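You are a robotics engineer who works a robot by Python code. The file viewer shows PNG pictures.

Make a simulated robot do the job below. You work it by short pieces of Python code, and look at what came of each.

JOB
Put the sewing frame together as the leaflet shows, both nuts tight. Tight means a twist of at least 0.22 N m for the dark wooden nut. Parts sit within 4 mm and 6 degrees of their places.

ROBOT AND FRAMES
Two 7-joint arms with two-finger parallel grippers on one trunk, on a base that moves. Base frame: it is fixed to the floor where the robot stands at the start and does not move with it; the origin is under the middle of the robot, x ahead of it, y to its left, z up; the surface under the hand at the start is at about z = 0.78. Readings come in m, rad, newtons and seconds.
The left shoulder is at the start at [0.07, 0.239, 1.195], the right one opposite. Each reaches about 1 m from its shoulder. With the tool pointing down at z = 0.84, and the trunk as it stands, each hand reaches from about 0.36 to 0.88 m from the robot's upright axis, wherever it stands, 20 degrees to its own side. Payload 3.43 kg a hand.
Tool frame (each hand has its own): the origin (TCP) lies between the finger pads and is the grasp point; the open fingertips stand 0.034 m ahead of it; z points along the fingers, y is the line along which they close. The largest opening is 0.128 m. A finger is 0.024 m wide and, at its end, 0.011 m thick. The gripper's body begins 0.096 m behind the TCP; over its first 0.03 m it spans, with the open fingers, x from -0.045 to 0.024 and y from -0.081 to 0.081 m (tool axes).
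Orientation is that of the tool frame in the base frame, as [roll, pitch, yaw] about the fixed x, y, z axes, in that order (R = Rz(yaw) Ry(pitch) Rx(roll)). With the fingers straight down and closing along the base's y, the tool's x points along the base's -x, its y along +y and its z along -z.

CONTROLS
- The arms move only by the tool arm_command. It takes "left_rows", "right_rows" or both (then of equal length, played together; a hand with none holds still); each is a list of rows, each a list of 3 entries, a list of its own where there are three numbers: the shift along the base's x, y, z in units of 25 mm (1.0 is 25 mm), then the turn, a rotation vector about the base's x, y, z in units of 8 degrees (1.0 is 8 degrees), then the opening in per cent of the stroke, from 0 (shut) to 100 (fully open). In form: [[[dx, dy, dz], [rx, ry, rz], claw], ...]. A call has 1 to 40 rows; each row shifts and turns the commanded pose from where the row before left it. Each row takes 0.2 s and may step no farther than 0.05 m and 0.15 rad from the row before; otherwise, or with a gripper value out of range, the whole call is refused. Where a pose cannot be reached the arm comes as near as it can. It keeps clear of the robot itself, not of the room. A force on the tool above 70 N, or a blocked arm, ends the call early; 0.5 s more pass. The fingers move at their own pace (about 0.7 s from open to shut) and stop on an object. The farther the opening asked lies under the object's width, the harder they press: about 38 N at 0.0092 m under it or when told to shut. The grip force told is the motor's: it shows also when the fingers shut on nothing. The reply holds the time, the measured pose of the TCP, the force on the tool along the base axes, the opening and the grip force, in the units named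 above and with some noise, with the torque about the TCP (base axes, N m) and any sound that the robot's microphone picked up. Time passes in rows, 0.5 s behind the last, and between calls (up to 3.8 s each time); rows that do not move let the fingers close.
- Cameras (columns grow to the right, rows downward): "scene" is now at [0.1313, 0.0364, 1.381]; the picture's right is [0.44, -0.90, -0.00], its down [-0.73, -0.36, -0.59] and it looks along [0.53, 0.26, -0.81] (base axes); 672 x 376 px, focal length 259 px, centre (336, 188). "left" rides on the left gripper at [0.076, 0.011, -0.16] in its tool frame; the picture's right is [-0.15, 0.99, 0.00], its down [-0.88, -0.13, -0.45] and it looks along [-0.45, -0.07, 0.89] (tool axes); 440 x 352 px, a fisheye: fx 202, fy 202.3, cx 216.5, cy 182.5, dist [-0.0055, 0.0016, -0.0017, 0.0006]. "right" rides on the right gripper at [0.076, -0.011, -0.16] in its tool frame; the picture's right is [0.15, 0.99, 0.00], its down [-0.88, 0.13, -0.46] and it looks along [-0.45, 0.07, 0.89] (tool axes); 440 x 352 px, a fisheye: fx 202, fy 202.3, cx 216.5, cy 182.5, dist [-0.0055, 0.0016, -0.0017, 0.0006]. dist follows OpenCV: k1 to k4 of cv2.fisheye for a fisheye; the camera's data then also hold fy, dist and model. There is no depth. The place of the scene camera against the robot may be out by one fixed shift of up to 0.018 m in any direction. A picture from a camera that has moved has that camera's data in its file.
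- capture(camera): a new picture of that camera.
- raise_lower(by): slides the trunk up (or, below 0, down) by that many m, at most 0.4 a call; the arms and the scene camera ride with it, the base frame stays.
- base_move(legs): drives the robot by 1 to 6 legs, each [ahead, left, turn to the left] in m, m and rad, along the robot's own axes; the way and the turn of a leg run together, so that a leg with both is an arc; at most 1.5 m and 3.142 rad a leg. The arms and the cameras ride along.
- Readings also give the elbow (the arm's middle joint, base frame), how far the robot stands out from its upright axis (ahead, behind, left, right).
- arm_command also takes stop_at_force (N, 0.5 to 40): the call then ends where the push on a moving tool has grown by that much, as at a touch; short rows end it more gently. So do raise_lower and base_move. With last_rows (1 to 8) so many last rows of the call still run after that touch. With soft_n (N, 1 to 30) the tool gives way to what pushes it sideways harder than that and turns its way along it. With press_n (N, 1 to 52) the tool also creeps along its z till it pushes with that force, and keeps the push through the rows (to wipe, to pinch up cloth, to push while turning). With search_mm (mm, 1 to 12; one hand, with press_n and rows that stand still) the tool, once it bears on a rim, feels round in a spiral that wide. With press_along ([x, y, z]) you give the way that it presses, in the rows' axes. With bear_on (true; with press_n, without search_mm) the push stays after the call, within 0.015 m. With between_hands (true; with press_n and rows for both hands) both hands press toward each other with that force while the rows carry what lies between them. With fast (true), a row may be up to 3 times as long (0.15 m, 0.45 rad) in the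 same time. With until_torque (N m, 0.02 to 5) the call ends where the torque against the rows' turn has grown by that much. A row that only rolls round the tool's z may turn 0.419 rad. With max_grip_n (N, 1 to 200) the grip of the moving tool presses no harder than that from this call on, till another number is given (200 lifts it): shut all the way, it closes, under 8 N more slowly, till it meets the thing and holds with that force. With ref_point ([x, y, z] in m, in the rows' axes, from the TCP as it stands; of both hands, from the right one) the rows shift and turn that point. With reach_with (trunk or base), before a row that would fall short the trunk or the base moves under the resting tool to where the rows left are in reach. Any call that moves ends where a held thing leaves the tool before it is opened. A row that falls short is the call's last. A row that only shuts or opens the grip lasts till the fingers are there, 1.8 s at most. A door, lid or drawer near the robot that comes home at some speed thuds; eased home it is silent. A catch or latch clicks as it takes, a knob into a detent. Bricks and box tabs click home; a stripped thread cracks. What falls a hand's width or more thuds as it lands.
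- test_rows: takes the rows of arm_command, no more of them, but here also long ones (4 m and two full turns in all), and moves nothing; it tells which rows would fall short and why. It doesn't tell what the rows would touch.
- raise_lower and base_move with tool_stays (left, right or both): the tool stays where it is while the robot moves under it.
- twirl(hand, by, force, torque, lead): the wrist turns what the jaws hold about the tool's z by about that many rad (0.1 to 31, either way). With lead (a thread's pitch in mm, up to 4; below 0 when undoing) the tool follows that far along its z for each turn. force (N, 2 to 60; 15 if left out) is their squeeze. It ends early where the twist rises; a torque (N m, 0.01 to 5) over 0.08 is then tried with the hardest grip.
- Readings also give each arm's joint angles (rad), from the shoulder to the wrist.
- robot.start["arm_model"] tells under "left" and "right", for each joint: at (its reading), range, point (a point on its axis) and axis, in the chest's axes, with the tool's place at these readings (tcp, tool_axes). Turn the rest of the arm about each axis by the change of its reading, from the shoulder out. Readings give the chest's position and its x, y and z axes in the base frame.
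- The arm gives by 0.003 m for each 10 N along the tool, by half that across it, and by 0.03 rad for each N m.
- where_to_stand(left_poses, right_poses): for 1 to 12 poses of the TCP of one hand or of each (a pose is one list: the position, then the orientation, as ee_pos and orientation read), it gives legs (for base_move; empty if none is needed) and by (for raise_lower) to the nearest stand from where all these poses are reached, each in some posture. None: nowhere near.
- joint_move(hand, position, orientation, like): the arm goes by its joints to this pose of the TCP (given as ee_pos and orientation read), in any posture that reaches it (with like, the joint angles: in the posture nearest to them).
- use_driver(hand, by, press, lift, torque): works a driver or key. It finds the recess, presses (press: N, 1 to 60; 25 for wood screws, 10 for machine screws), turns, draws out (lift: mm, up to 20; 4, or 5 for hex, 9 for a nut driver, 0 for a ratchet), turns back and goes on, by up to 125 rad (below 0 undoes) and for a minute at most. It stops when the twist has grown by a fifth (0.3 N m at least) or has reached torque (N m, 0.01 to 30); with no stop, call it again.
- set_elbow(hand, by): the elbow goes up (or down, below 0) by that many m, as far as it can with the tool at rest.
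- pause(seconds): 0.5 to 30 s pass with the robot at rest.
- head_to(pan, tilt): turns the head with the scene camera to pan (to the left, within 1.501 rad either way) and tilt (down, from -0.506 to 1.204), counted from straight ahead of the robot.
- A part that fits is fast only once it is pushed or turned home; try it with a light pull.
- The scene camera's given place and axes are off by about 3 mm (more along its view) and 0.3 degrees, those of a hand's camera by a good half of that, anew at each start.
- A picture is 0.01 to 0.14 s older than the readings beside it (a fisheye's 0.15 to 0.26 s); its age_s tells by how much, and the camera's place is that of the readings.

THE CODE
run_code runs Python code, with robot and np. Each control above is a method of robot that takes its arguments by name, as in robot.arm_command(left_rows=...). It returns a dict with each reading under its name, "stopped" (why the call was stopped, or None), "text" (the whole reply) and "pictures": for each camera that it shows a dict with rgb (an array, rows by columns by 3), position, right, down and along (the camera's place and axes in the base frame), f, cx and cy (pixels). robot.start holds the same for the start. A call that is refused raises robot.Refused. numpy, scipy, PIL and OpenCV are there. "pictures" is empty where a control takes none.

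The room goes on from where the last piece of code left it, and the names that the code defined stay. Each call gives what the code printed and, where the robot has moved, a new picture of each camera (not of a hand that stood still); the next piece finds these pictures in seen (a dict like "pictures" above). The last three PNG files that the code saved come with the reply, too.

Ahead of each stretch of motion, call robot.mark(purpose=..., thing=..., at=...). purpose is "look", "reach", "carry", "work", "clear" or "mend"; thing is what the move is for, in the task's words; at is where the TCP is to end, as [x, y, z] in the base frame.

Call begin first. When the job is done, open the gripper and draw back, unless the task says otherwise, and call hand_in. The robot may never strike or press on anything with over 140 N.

Request:
begin()

```text
The code runs in /workdir/runs/start0.
time_s: 0.0
left_ee_pos: [0.5019, 0.1426, 1.0572]
left_orientation: [3.141, 0.0, -3.14]
left_force: [-0.7, -0.5, 0.2]
left_torque: [0.0, 0.05, 0.02]
left_opening: 0.1279
left_grasp_force: 0.0
left_joint angles: [1.679, 0.642, -1.41, 2.084, -1.386, 1.723, -1.677]
left_elbow: [0.4296, 0.4688, 1.2384]
right_ee_pos: [0.6415, -0.3678, 1.1234]
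right_orientation: [3.141, -0.001, 3.141]
right_force: [-0.5, 0.8, -0.8]
right_torque: [0.02, -0.02, 0.01]
right_opening: 0.1282
right_grasp_force: 0.1
right_joint angles: [1.611, 0.831, -1.164, 1.513, -1.571, 2.005, -2.454]
right_elbow: [0.3807, -0.5354, 1.2196]
trunk travel left (down, up): [-0.675, 0.265]
robot x, y, heading: [-0.0004, 0.0011, 0.001]
stands out: [0.7, 0.299, 0.542, 0.62]
chest position: [0.0059, -0.001, 1.1943]
chest axes: [[1.0, 0.0, -0.0043], [0.0, 1.0, 0.0006], [0.0043, -0.0006, 1.0]]
head pan, tilt: [0.459, 0.937]
at 0 s; pictures: scene, right, left
```

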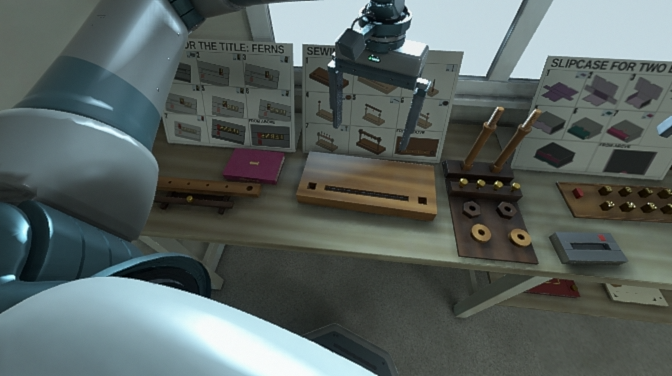

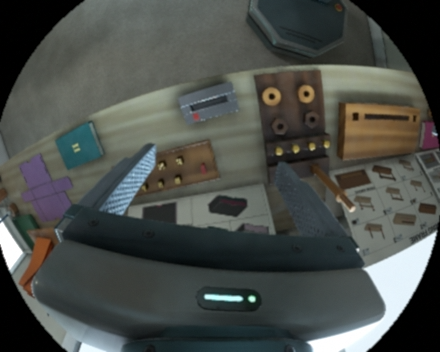

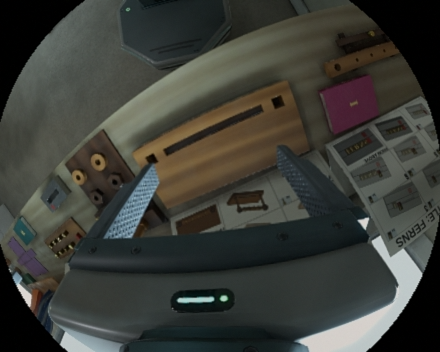

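```python
from PIL import Image
import cv2, json
print(robot.start.keys())
P=robot.start['pictures']
for k,v in P.items():
    print(k,{a:b for a,b in v.items() if a!='rgb'})
def up(rgb,box,s,name):
    im=Image.fromarray(np.asarray(rgb).astype(np.uint8)).crop(box)
    im=im.resize((int(im.width*s),int(im.height*s)),Image.LANCZOS); im.save(name)
up(P['scene']['rgb'],(280,20,560,280),4,'a.png')
up(P['right']['rgb'],(240,50,440,270),5,'b.png')
up(P['left']['rgb'],(40,20,440,270),3,'c.png')
print(robot.start['arm_model'])
```

```text
dict_keys(['stopped', 'text', 'time_s', 'left_ee_pos', 'left_orientation', 'left_force', 'left_torque', 'left_opening', 'left_grasp_force', 'left_joint angles', 'left_elbow', 'right_ee_pos', 'right_orientation', 'right_force', 'right_torque', 'right_opening', 'right_grasp_force', 'right_joint angles', 'right_elbow', 'trunk travel left (down, up)', 'robot x, y, heading', 'stands out', 'chest position', 'chest axes', 'head pan, tilt', 'pictures', 'arm_model'])
scene {'position': array([0.1313, 0.0364, 1.381 ]), 'right': array([ 0.4428, -0.8966, -0.0024]), 'down': array([-0.7256, -0.3567, -0.5884]), 'along': array([ 0.5267,  0.2623, -0.8086]), 'f': 258.6, 'cx': 336.0, 'cy': 188.0, 'age_s': 0.122}
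right {'position': array([ 0.5676, -0.3807,  1.2829]), 'right': array([-1.462e-01,  9.893e-01, -6.000e-04]), 'down': array([0.8801, 0.1303, 0.4566]), 'along': array([ 0.4517,  0.0663, -0.8897]), 'f': 202.0, 'cx': 216.5, 'cy': 182.5, 'fy': 202.3, 'dist': array([-0.0055,  0.0016, -0.0017,  0.0006]), 'model': 'fisheye', 'age_s': 0.188}
left {'position': array([0.4262, 0.1538, 1.2186]), 'right': array([0.1442, 0.9896, 0.    ]), 'down': array([ 0.8815, -0.1285,  0.4542]), 'along': array([ 0.4495, -0.0655, -0.8909]), 'f': 202.0, 'cx': 216.5, 'cy': 182.5, 'fy': 202.3, 'dist': array([-0.0055,  0.0016, -0.0017,  0.0006]), 'model': 'fisheye', 'age_s': 0.208}
{'left': {'at': [1.67901, 0.64158, -1.41092, 2.0848, -1.38666, 1.72194, -1.67674], 'range': [[-1.15192, 2.96706], [-0.40143, 2.56563], [-2.56563, 2.56563], [0.03491, 2.51327], [-2.86234, 2.86234], [-2.00713, 2.00713], [-3.00197, 3.00197]], 'point': [[0.0648, 0.164, 0.0005], [0.0648, 0.2401, 0.0005], [0.1672, 0.3171, 0.012], [0.4245, 0.4708, 0.0462], [0.4675, 0.3692, 0.0687], [0.4914, 0.1443, 0.1035], [0.4918, 0.1442, 0.0485]], 'axis': [[0.0, -1.0, 0.0006], [-0.1123, 0.0006, 0.9937], [-0.796, -0.5986, -0.0896], [0.2055, -0.1281, -0.9702], [-0.1044, 0.9829, -0.1519], [0.9942, 0.1068, 0.0077], [-0.0078, 0.0004, 1.0]], 'slides': [False, False, False, False, False, False, False], 'tcp': [0.4932, 0.1442, -0.1325], 'tool_axes': [[-1.0, -0.0011, -0.0078], [-0.0011, 1.0, -0.0004], [0.0078, -0.0004, -1.0]]}, 'right': {'at': [1.61146, 0.83078, -1.16483, 1.51268, -1.5701, 2.00503, -2.45376], 'range': [[-1.15192, 2.96706], [-0.40143, 2.56563], [-2.56563, 2.56563], [0.03491, 2.51327], [-2.86234, 2.86234], [-2.00713, 2.00713], [-3.00197, 3.00197]], 'point': [[0.0648, -0.1626, 0.0007], [0.0648, -0.2387, 0.0008], [0.1514, -0.3336, 0.0047], [0.375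, -0.5348, 0.0278], [0.4709, -0.498, 0.0738], [0.6306, -0.3662, 0.1713], [0.631, -0.3662, 0.1163]], 'axis': [[0.0, -1.0, 0.0006], [0.0449, -0.0006, -0.999], [0.6737, -0.7384, 0.0307], [-0.3325, -0.2657, 0.9049], [0.698, 0.5759, 0.4256], [-0.6345, 0.7729, -0.0054], [0.0077, -0.0007, -1.0]], 'slides': [False, False, False, False, False, False, False], 'tcp': [0.6324, -0.3664, -0.0647], 'tool_axes': [[-1.0, 0.0004, -0.0077], [0.0004, 1.0, -0.0007], [0.0077, -0.0007, -1.0]]}}
at 0 s; pictures: a.png, b.png, c.png
```

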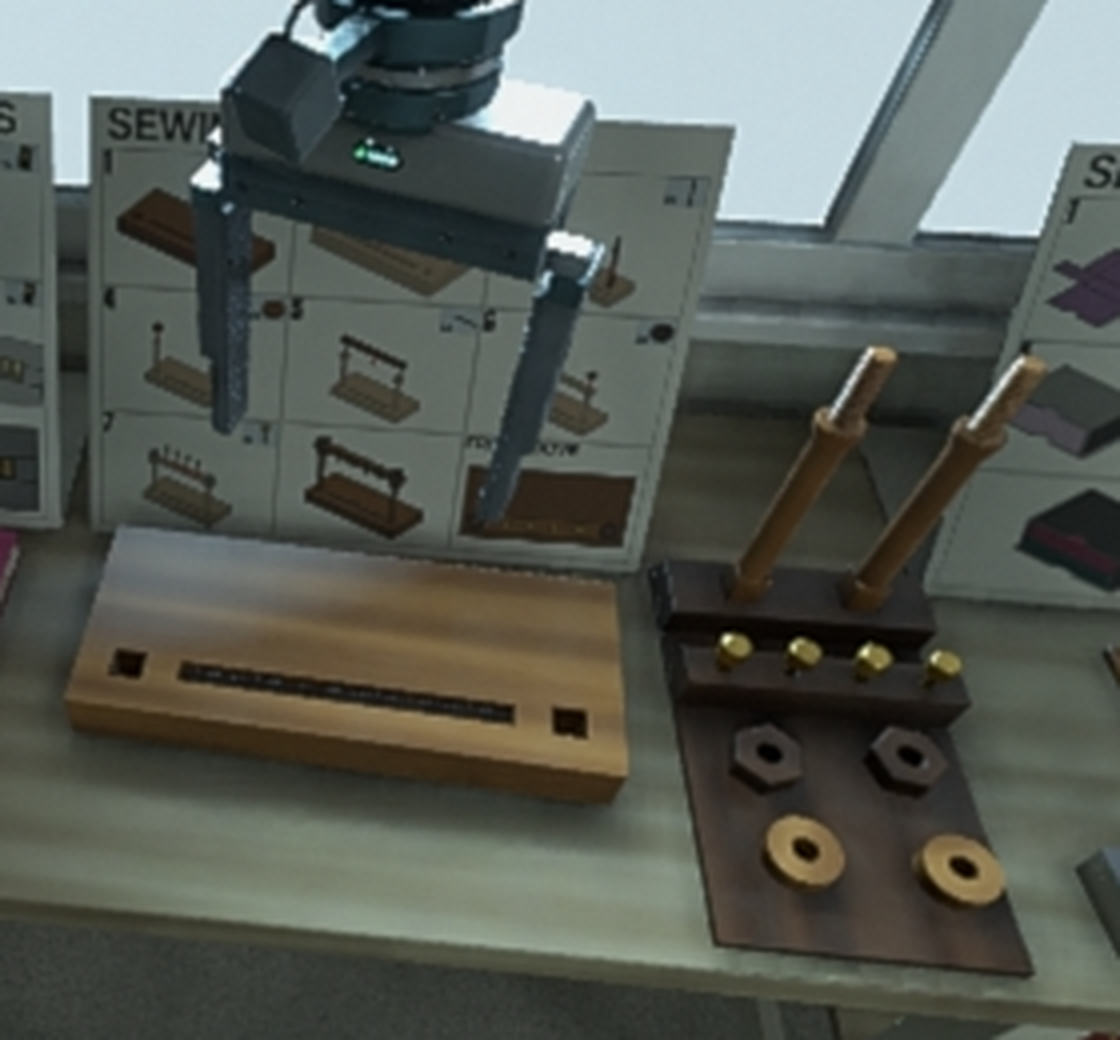

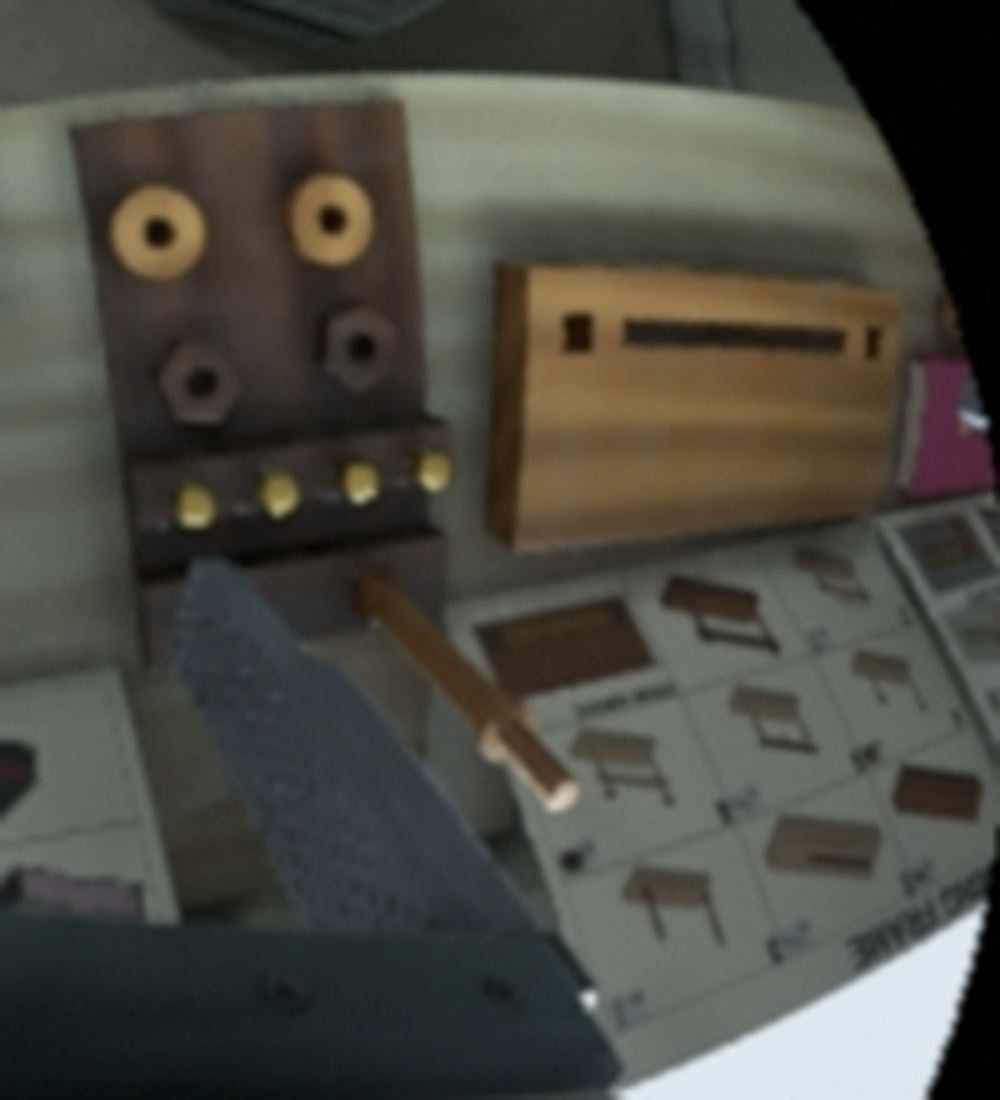

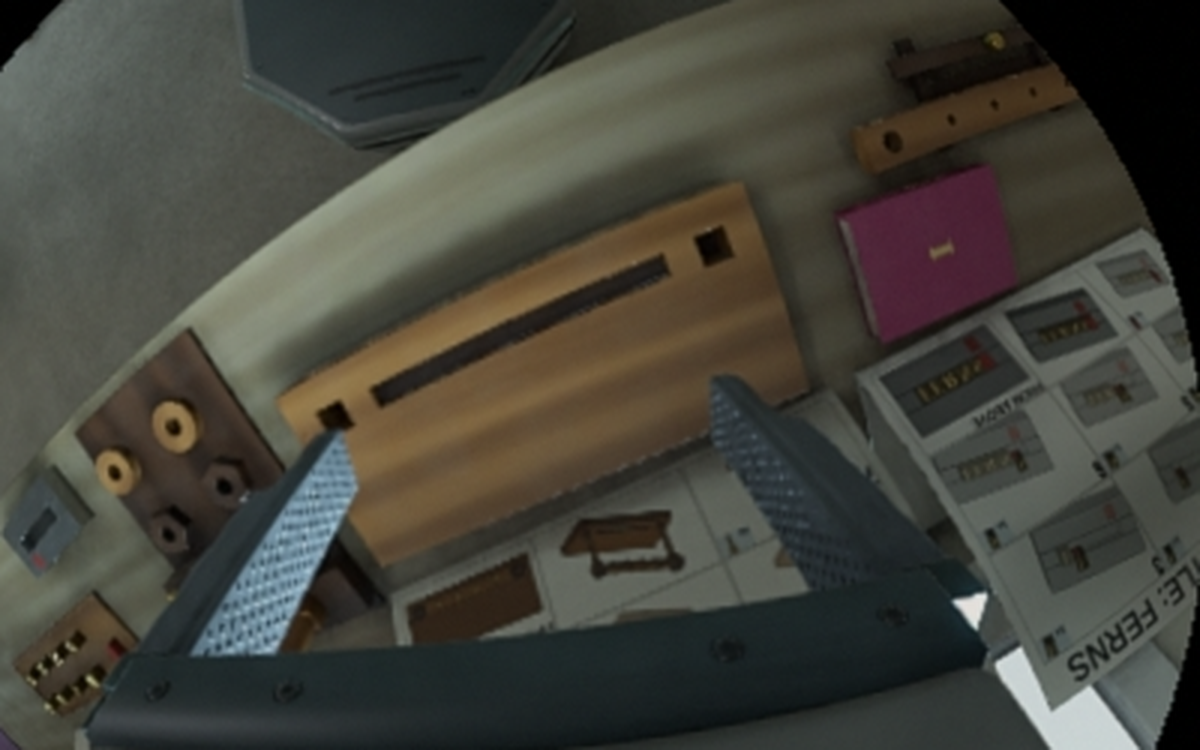

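```python
from scipy.spatial.transform import Rotation as Rot
np.set_printoptions(precision=4,suppress=True,linewidth=150)
def ray(c,u,v):
    if c.get('model')=='fisheye':
        x=(u-c['cx'])/c['f']; y=(v-c['cy'])/c['fy']
        td=np.hypot(x,y); th=td; k=c['dist']
        for _ in range(10):
            th=td/(1+k[0]*th**2+k[1]*th**4+k[2]*th**6+k[3]*th**8)
        s=np.sin(th)/td if td>1e-9 else 1
        d=np.array([x*s,y*s,np.cos(th)])
    else:
        d=np.array([(u-c['cx'])/c['f'],(v-c['cy'])/c['f'],1.0])
    w=d[0]*np.array(c['right'])+d[1]*np.array(c['down'])+d[2]*np.array(c['along'])
    return w/np.linalg.norm(w)
def bp(c,u,v,z):
    d=ray(c,u,v); p=np.array(c['position']); return p+d*(z-p[2])/d[2]
def proj(c,X):
    X=np.asarray(X,float); d=X-np.array(c['position'])
    x=d@np.array(c['right']); y=d@np.array(c['down']); z=d@np.array(c['along'])
    if c.get('model')=='fisheye':
        r=np.hypot(x,y); th=np.arctan2(r,z); k=c['dist']
        td=th*(1+k[0]*th**2+k[1]*th**4+k[2]*th**6+k[3]*th**8)
        r=np.maximum(r,1e-12)
        return np.stack([c['cx']+c['f']*td*x/r,c['cy']+c['fy']*td*y/r],-1)
    return np.stack([c['cx']+c['f']*x/z,c['cy']+c['f']*y/z],-1)
def tri(obs):
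    A=np.zeros((3,3));b=np.zeros(3)
    for c,u,v in obs:
        d=ray(c,u,v);M=np.eye(3)-np.outer(d,d);A+=M;b+=M@np.array(c['position'])
    X=np.linalg.solve(A,b)
    return X,[np.round(proj(c,X)-[u,v],1) for c,u,v in obs]
S,Rc,Lc=P['scene'],P['right'],P['left']
s=lambda x,y:(S,280+x/4-.5,20+y/4-.5)
r=lambda x,y:(Rc,240+x/5-.5,50+y/5-.5)
l=lambda x,y:(Lc,40+x/3-.5,20+y/3-.5)
pts={'holeL':[s(128,663),r(874,343),l(714,246)],'holeR':[s(570,722),r(577,332),l(335,415)],
'wash1':[s(805,850),r(332,219),l(175,427)],'wash2':[s(963,868),r(158,231),l(116,471)],
'nut1':[s(769,752),r(362,346),l(226,484)],'nut2':[s(910,755),r(202,382),l(169,535)],
'post1top':[s(880,355),r(562,794)],'peg1':[s(735,645),r(434,472)],'peg4':[s(944,660),r(196,508)],
'cFL':[s(66,700),l(742,183)],'cFR':[s(628,776),r(528,266),l(277,398)],'cBR':[s(617,580),r(514,550),l(383,566)],'cBL':[s(118,528),l(808,390)],
'trayFL':[s(716,943),r(402,100),l(189,329)],'trayFR':[s(1033,973),r(72,127),l(77,435)]}
for k,o in pts.items(): print(k,*tri(o))
print(tri([r(874,343),l(714,246)]),tri([r(577,332),l(335,415)]))
up(S['rgb'],(130,130,310,260),6,'a.png')
```

```text
holeL [0.469  0.2735 0.8216] [array([1.5, 2.6]), array([0.9, 0.6]), array([1.9, 1.1])]
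holeR [ 0.5518 -0.0046  0.8211] [array([1.4, 3.2]), array([1.6, 0.8]), array([1.4, 1.8])]
wash1 [ 0.5388 -0.1592  0.8031] [array([1.7, 2.8]), array([1.6, 1.3]), array([0.7, 0.8])]
wash2 [ 0.5673 -0.2461  0.803 ] [array([1.6, 3.2]), array([1.8, 1.4]), array([0.4, 1.2])]
nut1 [ 0.5975 -0.1271  0.8054] [array([1.4, 3.2]), array([1.7, 1.3]), array([0.8, 1.4])]
nut2 [ 0.6357 -0.2092  0.8067] [array([1.9, 2.9]), array([1.8, 1.5]), array([0.7, 0.8])]
post1top [ 0.7301 -0.0799  1.009 ] [array([-0. ,  2.9]), array([1.3, 2.7])]
peg1 [ 0.6501 -0.0827  0.8357] [array([0.7, 2.3]), array([1.3, 2.1])]
peg4 [ 0.6945 -0.2074  0.8378] [array([1.1, 2.7]), array([1.6, 2.6])]
cFL [0.424  0.293  0.8337] [array([1.4, 0.6]), array([ 1.9, -0.5])]
cFR [ 0.5294 -0.0474  0.8202] [array([1.4, 3.1]), array([1.7, 1.5]), array([0.9, 1.1])]
cBR [ 0.6822 -0.0022  0.8221] [array([1.1, 3.3]), array([1.6, 1.5]), array([1. , 1.4])]
cBL [0.5699 0.3368 0.8348] [array([1.6, 0.7]), array([ 2.2, -0.4])]
trayFL [ 0.464  -0.126   0.7878] [array([1.8, 2.7]), array([1.5, 1.4]), array([0.7, 0.5])]
trayFR [ 0.5264 -0.2938  0.7886] [array([1.7, 2.6]), array([1.6, 1.6]), array([0.1, 0.5])]
(array([0.4676, 0.2708, 0.8183]), [array([-0. , -0.2]), array([0.2, 0.4])]) (array([ 0.5499, -0.0081,  0.8168]), [array([-0. , -0.5]), array([0.3, 0.6])])
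at 0 s; pictures: a.png
```

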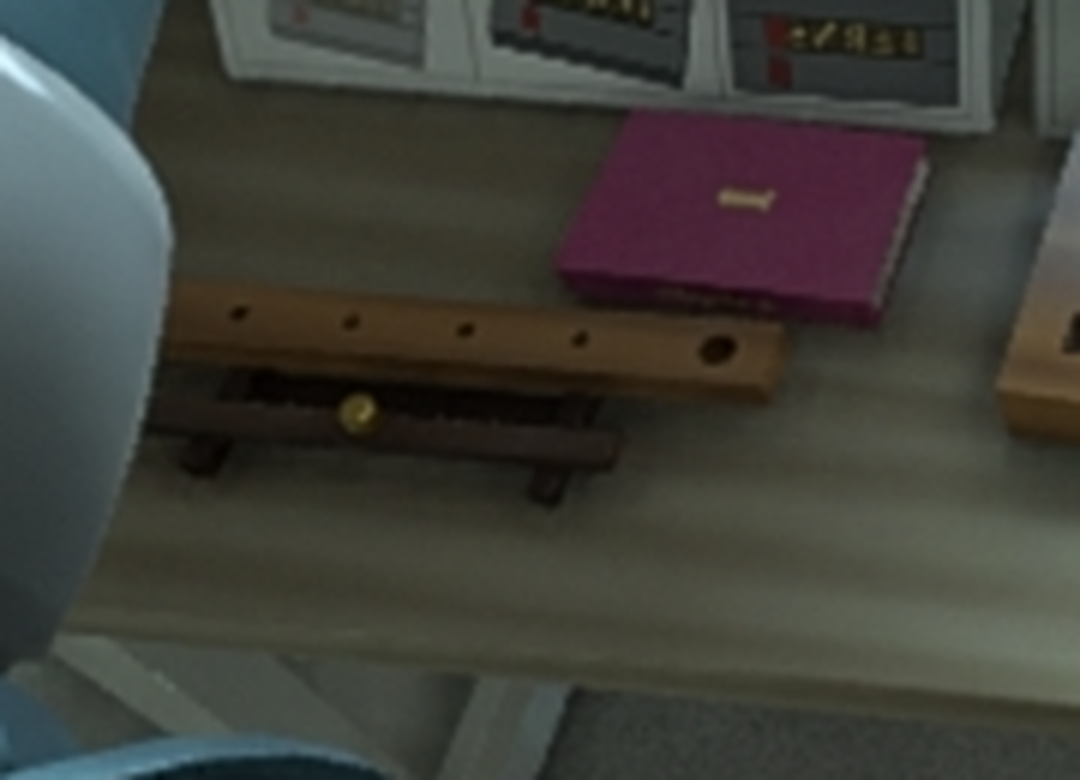

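```python
def cap(cam,n=6):
    cs=[]
    for i in range(n):
        o=robot.capture(camera=cam); cs.append(o['pictures'][cam])
    c=dict(cs[-1]); c['rgb']=np.mean([np.asarray(x['rgb'],float) for x in cs],0)
    for k in ('position','right','down','along'):
        c[k]=np.mean([np.asarray(x[k],float) for x in cs],0)
    return c
def show(c,box,s,name,gain=1.0,gamma=1.0,rot=False,marks=None):
    a=np.asarray(c['rgb'],np.float32)
    x0,y0,x1,y1=box
    M=np.array([[1/s,0,x0],[0,1/s,y0]],np.float32)
    im=cv2.warpAffine(a,M,(int((x1-x0)*s),int((y1-y0)*s)),flags=cv2.INTER_CUBIC|cv2.WARP_INVERSE_MAP)
    im=(255*np.clip(im*gain/255,0,1)**gamma).astype(np.uint8)
    im=np.ascontiguousarray(im)
    if marks is not None:
        for m in marks:
            p=(np.asarray(m)-[x0,y0])*s
            cv2.drawMarker(im,(int(round(p[0])),int(round(p[1]))),(255,0,0),cv2.MARKER_CROSS,9,1)
    if rot: im=im[::-1,::-1]
    Image.fromarray(im).save(name)
S0=cap('scene');L0=cap('left');R0=cap('right')
print(S0['position'],L0['position'],R0['position'])
show(S0,(295,35,470,170),7,'a.png',gamma=0.8)
show(R0,(320,140,440,270),9,'b.png',gamma=0.8,rot=True)
show(L0,(300,10,430,110),9,'c.png',gamma=0.7)
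print(tri([(S0,130+358/6-.5,130+411/6-.5),l(994,40)]))
print(tri([(S0,130+717/6-.5,130+349/6-.5),l(893,141)]))
```

```text
[0.1313 0.0364 1.381 ] [0.4262 0.1538 1.2186] [ 0.5676 -0.3807  1.2829]
(array([0.2958, 0.5372, 0.8238]), [array([1.9, 1.5]), array([2.3, 0.2])])
(array([0.392 , 0.4203, 0.8233]), [array([1.6, 1.1]), array([ 2.2, -0. ])])
at 0 s; pictures: a.png, b.png, c.png
```

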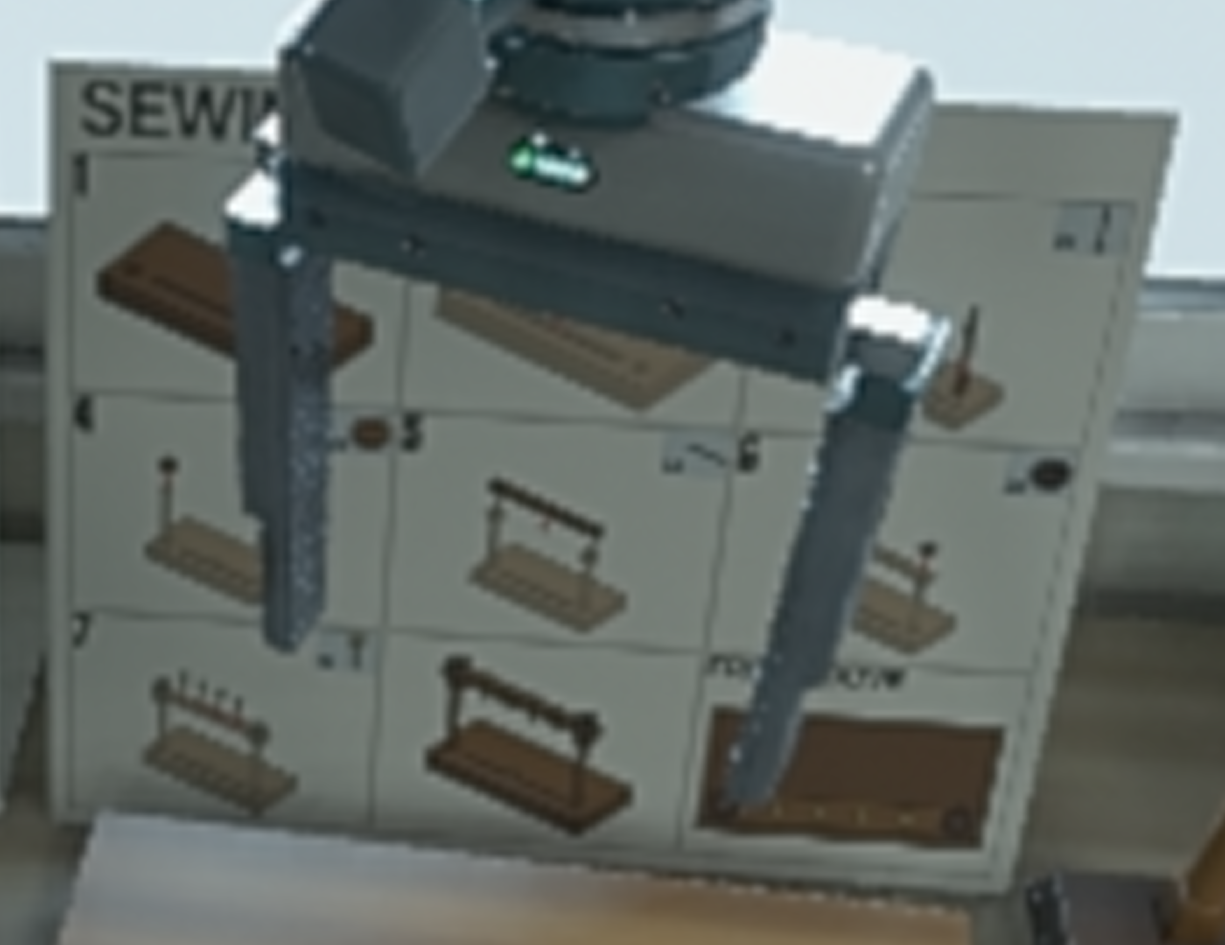

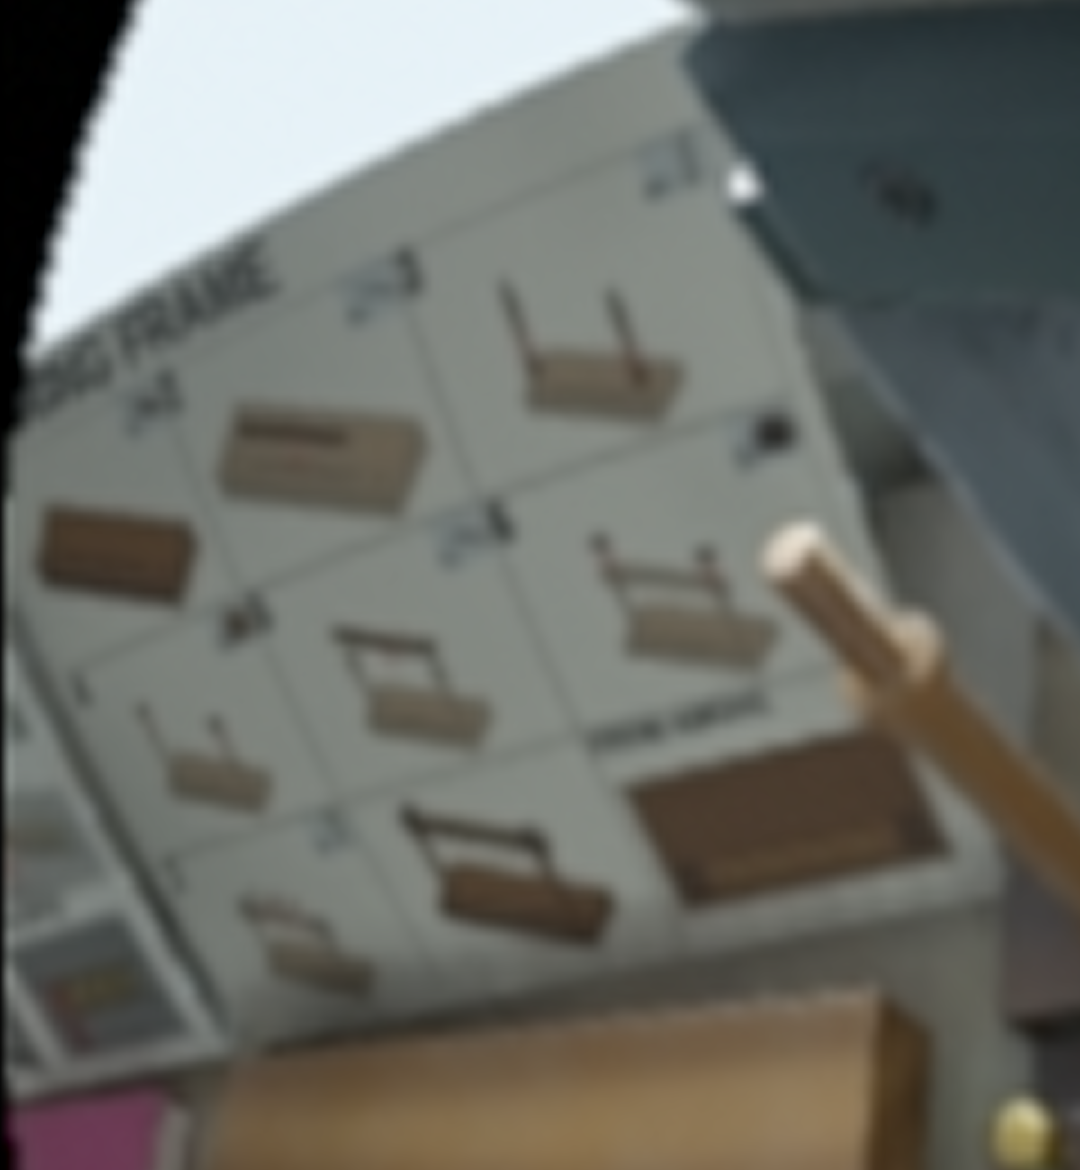

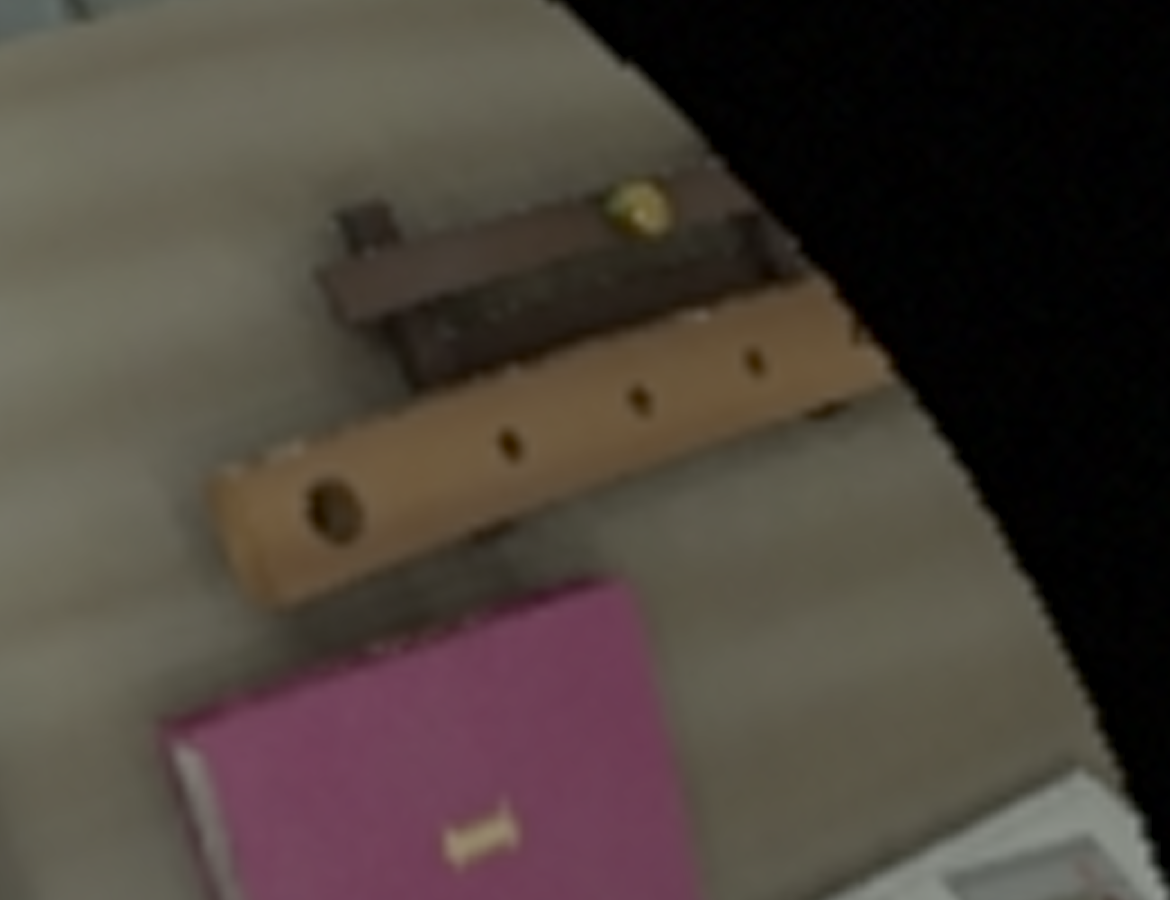

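```python
def Rdown(yaw_deg):
    return Rot.from_euler('xyz',[np.pi,0,np.pi+np.radians(yaw_deg)])
last={'o':robot.start}
CMD={'left':[np.array(robot.start['left_ee_pos'],float),Rot.from_euler('xyz',robot.start['left_orientation']),100.],
     'right':[np.array(robot.start['right_ee_pos'],float),Rot.from_euler('xyz',robot.start['right_orientation']),100.]}
def meas(h,o=None):
    o=o or last['o']; return np.array(o[h+'_ee_pos'],float),Rot.from_euler('xyz',o[h+'_orientation'])
def yaw_of(R):
    y=R.as_matrix()[:,1]; return np.degrees(np.arctan2(-y[0],y[1]))
def plan(h,wps,step=0.04,rstep=0.12,n=None,blend=0.03,ease=True,start=None):
    """wps: list of (pos,Rot or None,open or None); rounded corners, eased ends"""
    p0,R0_,g0=start or CMD[h]
    Ps=[np.array(p0)];Rs=[R0_];Gs=[g0]
    for p,R,g in wps:
        Ps.append(np.array(p,float) if p is not None else Ps[-1]);Rs.append(R if R is not None else Rs[-1]);Gs.append(g if g is not None else Gs[-1])
    Ls=[max(np.linalg.norm(Ps[i+1]-Ps[i]),(Rs[i+1]*Rs[i].inv()).magnitude()*step/rstep,1e-6) for i in range(len(Ps)-1)]
    cum=np.r_[0,np.cumsum(Ls)];T=cum[-1]
    RV=np.array([(R*Rs[0].inv()).as_rotvec() for R in Rs]);Ps=np.array(Ps)
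    def lin(sv):
        return np.array([np.interp(sv,cum,a) for a in np.c_[Ps,RV,Gs].T])
    def at(sv):
        w=min(blend,sv,T-sv)
        if len(Ps)<=2 or w<1e-6: return lin(sv)
        return np.mean([lin(x) for x in np.linspace(sv-w,sv+w,11)],0)
    if n is None: n=max(1,int(np.ceil(T/step-1e-6))+(2 if ease and T>step*1.5 else 0))
    w=np.ones(n)
    if ease and n>=5: w[0]=w[-1]=0.35; w[1]=w[-2]=0.75
    elif ease and n>=3: w[0]=w[-1]=0.6
    ss=np.cumsum(w)/w.sum()*T
    rows=[];pp=Ps[0];Rp=Rs[0]
    for sv in ss:
        a=at(min(sv,T));R=Rot.from_rotvec(a[3:6])*Rs[0]
        rows.append([((a[:3]-pp)/0.025).tolist(),((R*Rp.inv()).as_rotvec()/np.radians(8)).tolist(),float(np.clip(a[6],0,100))])
        pp=a[:3];Rp=R
    return rows,[Ps[-1].copy(),Rs[-1],Gs[-1]]
def rep(o,hs):
    print('t',o['time_s'],'stopped:',o['stopped'])
    for h in hs:
        p,R=meas(h,o);z=R.as_matrix()[:,2]
        print(h,p,'yaw %.2f'%yaw_of(R),'z-axis',z,'F',o[h+'_force'],'T',o[h+'_torque'],'open',o[h+'_opening'],'grip',o[h+'_grasp_force'],'| cmd err',p-CMD[h][0])
def go(h,wps,plan_kw={},full=False,**kw):
    rows,end=plan(h,wps,**plan_kw)
    o=robot.arm_command(**{h+'_rows':rows},**kw);last['o']=o;CMD[h]=end
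    rep(o,[h])
    if o['stopped']:
        CMD[h][0],CMD[h][1]=meas(h,o)
    if full or o['stopped']: print(o['text'])
    return o
def test(h,wps):
    rows=[];pp,Rp,g=CMD[h]
    for p,R in wps:
        rows.append([((np.array(p)-pp)/0.025).tolist(),((R*Rp.inv()).as_rotvec()/np.radians(8)).tolist(),g]);pp=np.array(p);Rp=R
    print(robot.test_rows(**{h+'_rows':rows})['text'])
for uv in [(717,349),(581,340),(466,330),(351,322),(238,313)]:
    print(bp(S0,130+uv[0]/6-.5,130+uv[1]/6-.5,0.82))
for uv in [(618,437),(150,402)]:
    print(bp(S0,130+uv[0]/6-.5,130+uv[1]/6-.5,0.805))
test('left',[((0.296,0.537,0.95),Rdown(21)),((0.296,0.537,0.84),Rdown(21)),((0.296,0.537,0.92),Rdown(21)),((0.509,0.131,0.92),Rdown(16)),((0.509,0.131,0.85),Rdown(16)),((0.34,0.555,0.95),Rdown(21)),((0.34,0.555,0.84),Rdown(111)),((0.34,0.555,1.08),Rdown(111)),((0.509,0.131,1.08),Rdown(106))])
test('left',[((0.34,0.555,0.95),Rdown(21)),((0.34,0.555,0.84),Rdown(-69)),((0.34,0.555,1.08),Rdown(-69)),((0.509,0.131,1.08),Rdown(-74))])
test('right',[((0.73,-0.08,1.08),Rdown(20)),((0.73,-0.08,0.95),Rdown(20)),((0.73,-0.08,1.03),Rdown(20)),((0.55,-0.008,1.03),Rdown(16)),((0.55,-0.008,1.1),Rdown(16)),((0.468,0.271,1.1),Rdown(16))])
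```

```text
[0.3945 0.4287 0.82  ]
[0.3715 0.4868 0.82  ]
[0.353  0.5373 0.82  ]
[0.3334 0.5874 0.82  ]
[0.3145 0.6376 0.82  ]
[0.3433 0.4486 0.805 ]
[0.2652 0.6498 0.805 ]
every row is in reach
left hand would fall short: row 2, 3, 4 (row 2: joint 7 at its end (1 is at the shoulder); short by 0.062 m and 0.908 rad; another posture of the arm reaches the last pose; with reach_with the robot looks for a place from which the rows are in reach)
right hand would fall short: row 6 (row 6: the arm would meet the other arm; short by 0.237 m and 0.0 rad; no clear posture reaches the last pose from here; it does with the base 0.1 m ahead and 0.0 to the left; it does with the tool turned by [0.14, -0.506, 0.0] rad about the base axes; with reach_with the robot looks for a place from which the rows are in reach)
at 0 s; pictures: scene
```

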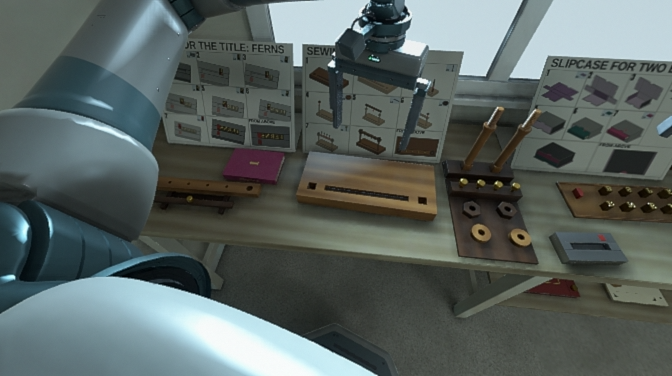

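```python
robot.mark(purpose='reach',thing='slat of the sewing frame',at=[0.298,0.533,0.94])
o=go('left',[((0.298,0.533,0.94),Rdown(21),45)],full=True)
S1=cap('scene');L1=cap('left')
show(S1,(295,35,470,170),7,'a.png',gamma=0.8)
show(L1,(60,20,380,260),4,'b.png',gamma=0.7)
```

```text
t 4.3 stopped: None
left [0.2992 0.5351 0.9385] yaw 20.83 z-axis [-0.0034 -0.0051 -1.    ] F [0.1, -0.1, 0.3] T [0.06, -0.01, 0.0] open 0.0576 grip 0.1 | cmd err [ 0.0012  0.0021 -0.0015]
time_s: 4.3
left_ee_pos: [0.2992, 0.5351, 0.9385]
left_orientation: [-3.138, -0.005, -2.778]
left_force: [0.1, -0.1, 0.3]
left_torque: [0.06, -0.01, 0.0]
left_opening: 0.0576
left_grasp_force: 0.1
left_joint angles: [1.414, 1.852, -1.503, 2.328, -1.595, 1.48, -2.297]
left_elbow: [-0.0173, 0.6593, 1.2109]
right_ee_pos: [0.6416, -0.3661, 1.1238]
right_orientation: [3.141, -0.001, 3.141]
right_force: [-1.0, 0.4, 0.5]
right_torque: [0.01, -0.01, 0.02]
right_opening: 0.1282
right_grasp_force: 0.0
right_joint angles: [1.614, 0.826, -1.166, 1.503, -1.571, 2.007, -2.459]
right_elbow: [0.381, -0.5318, 1.2212]
left joints allow a turn about the tool's z of: [0.698, -5.236]
trunk travel left (down, up): [-0.675, 0.265]
robot x, y, heading: [-0.0004, 0.0011, 0.001]
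stands out: [0.701, 0.299, 0.732, 0.617]
chest position: [0.0044, -0.0, 1.1931]
chest axes: [[1.0, 0.0, -0.0027], [0.0, 1.0, -0.0007], [0.0027, 0.0007, 1.0]]
head pan, tilt: [0.459, 0.937]
at 4 s; pictures: scene, left, a.png, b.png
```

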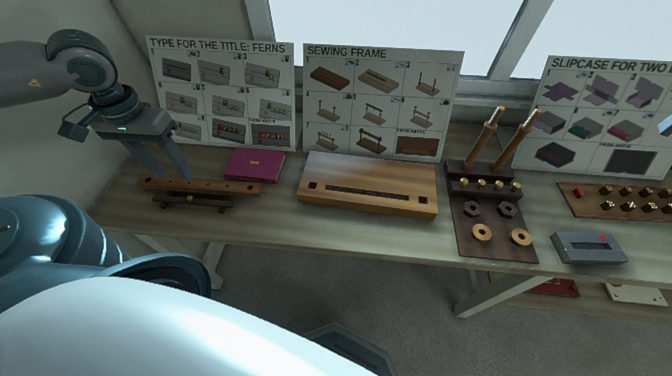

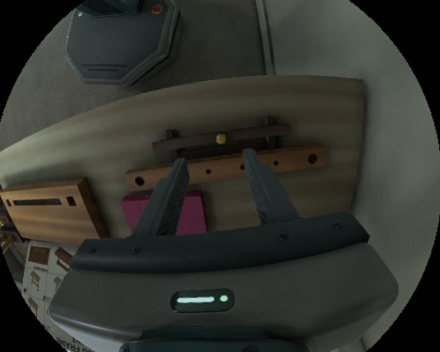

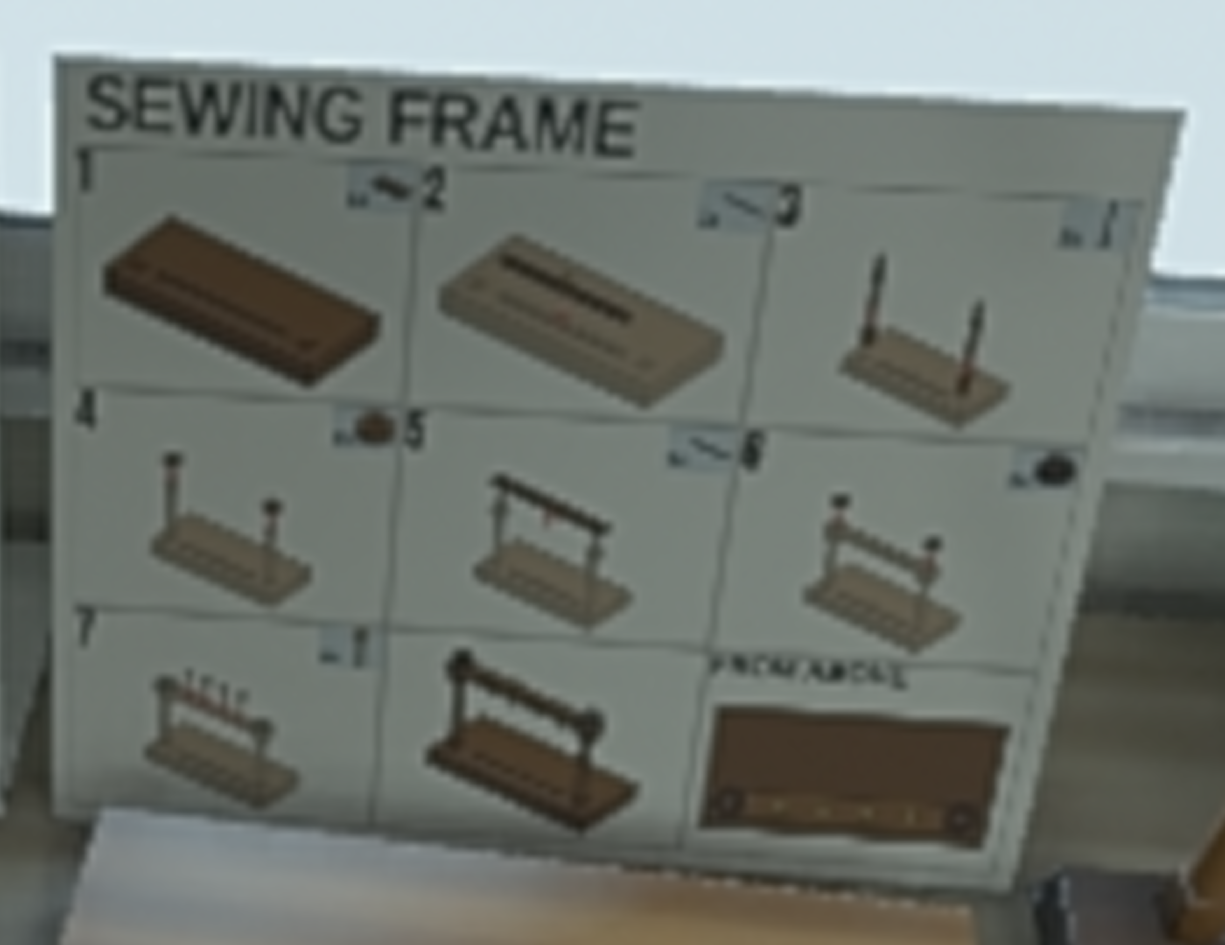

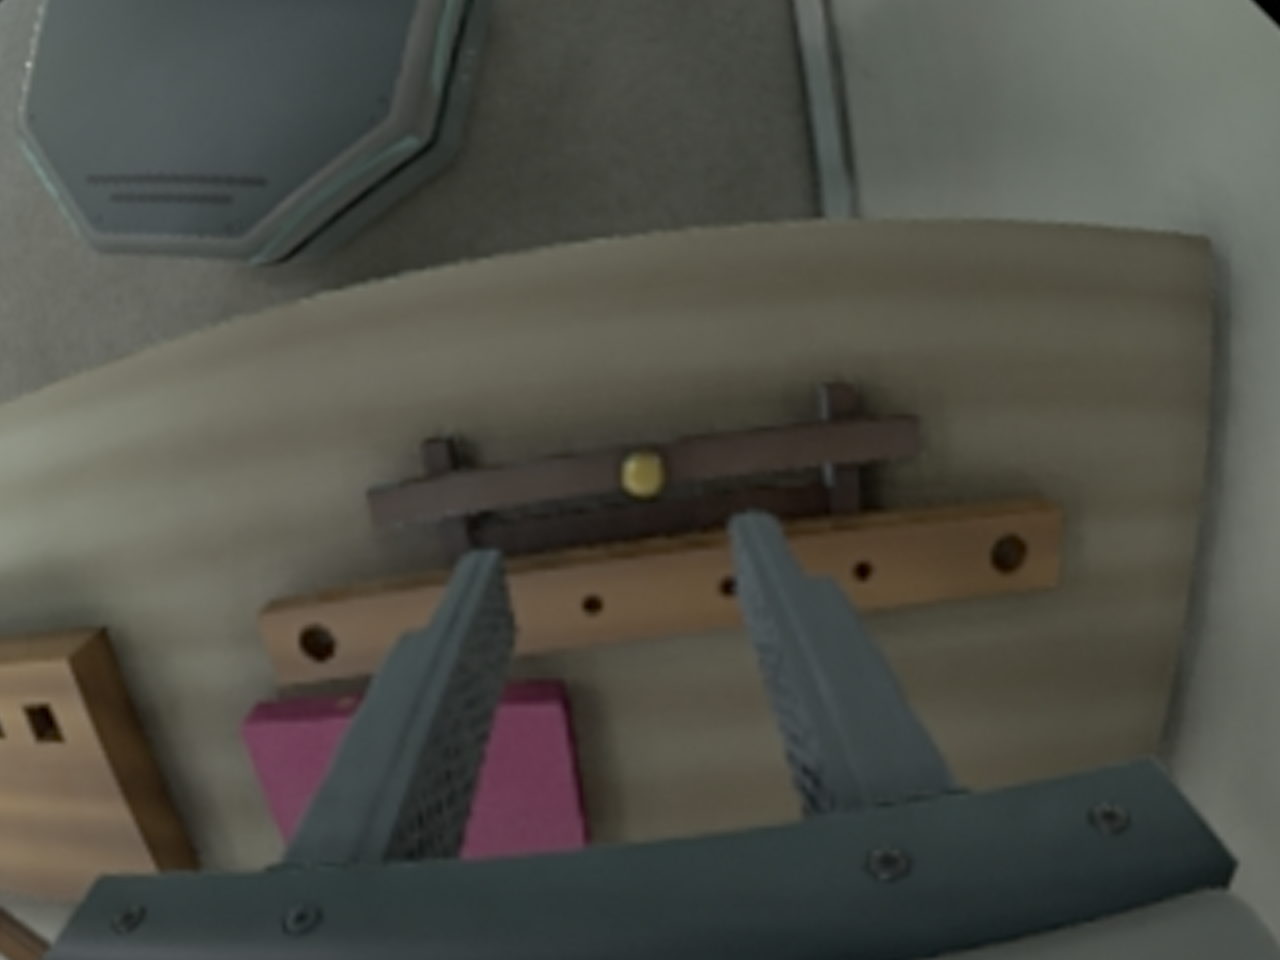

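```python
q=lambda x,y:(60+x/4,20+y/4)
for xy in [(795,5),(822,210)]: print('skirt foot',bp(L1,*q(*xy),0.0))
for xy in [(1210,238),(1200,550),(1168,750)]: print('table end',bp(L1,*q(*xy),0.78))
for xy in [(1210,238),(850,218),(400,280),(10,400)]: print('table edge',bp(L1,*q(*xy),0.78))
show(L1,(140,100,340,200),7,'a.png',gamma=0.7)
show(S1,(130,150,290,230),8,'b.png',gamma=0.7)
show(L1,(0,160,130,330),7,'c.png',gamma=0.7)
```

```text
skirt foot [-0.2046  0.6478  0.    ]
skirt foot [0.0757 0.7488 0.    ]
table end [0.1204 0.7656 0.78  ]
table end [0.2639 0.8226 0.78  ]
table end [0.3767 0.8692 0.78  ]
table edge [0.1204 0.7656 0.78  ]
table edge [0.1802 0.597  0.78  ]
table edge [0.2428 0.4314 0.78  ]
table edge [0.3146 0.2318 0.78  ]
at 4 s; pictures: a.png, b.png, c.png
```

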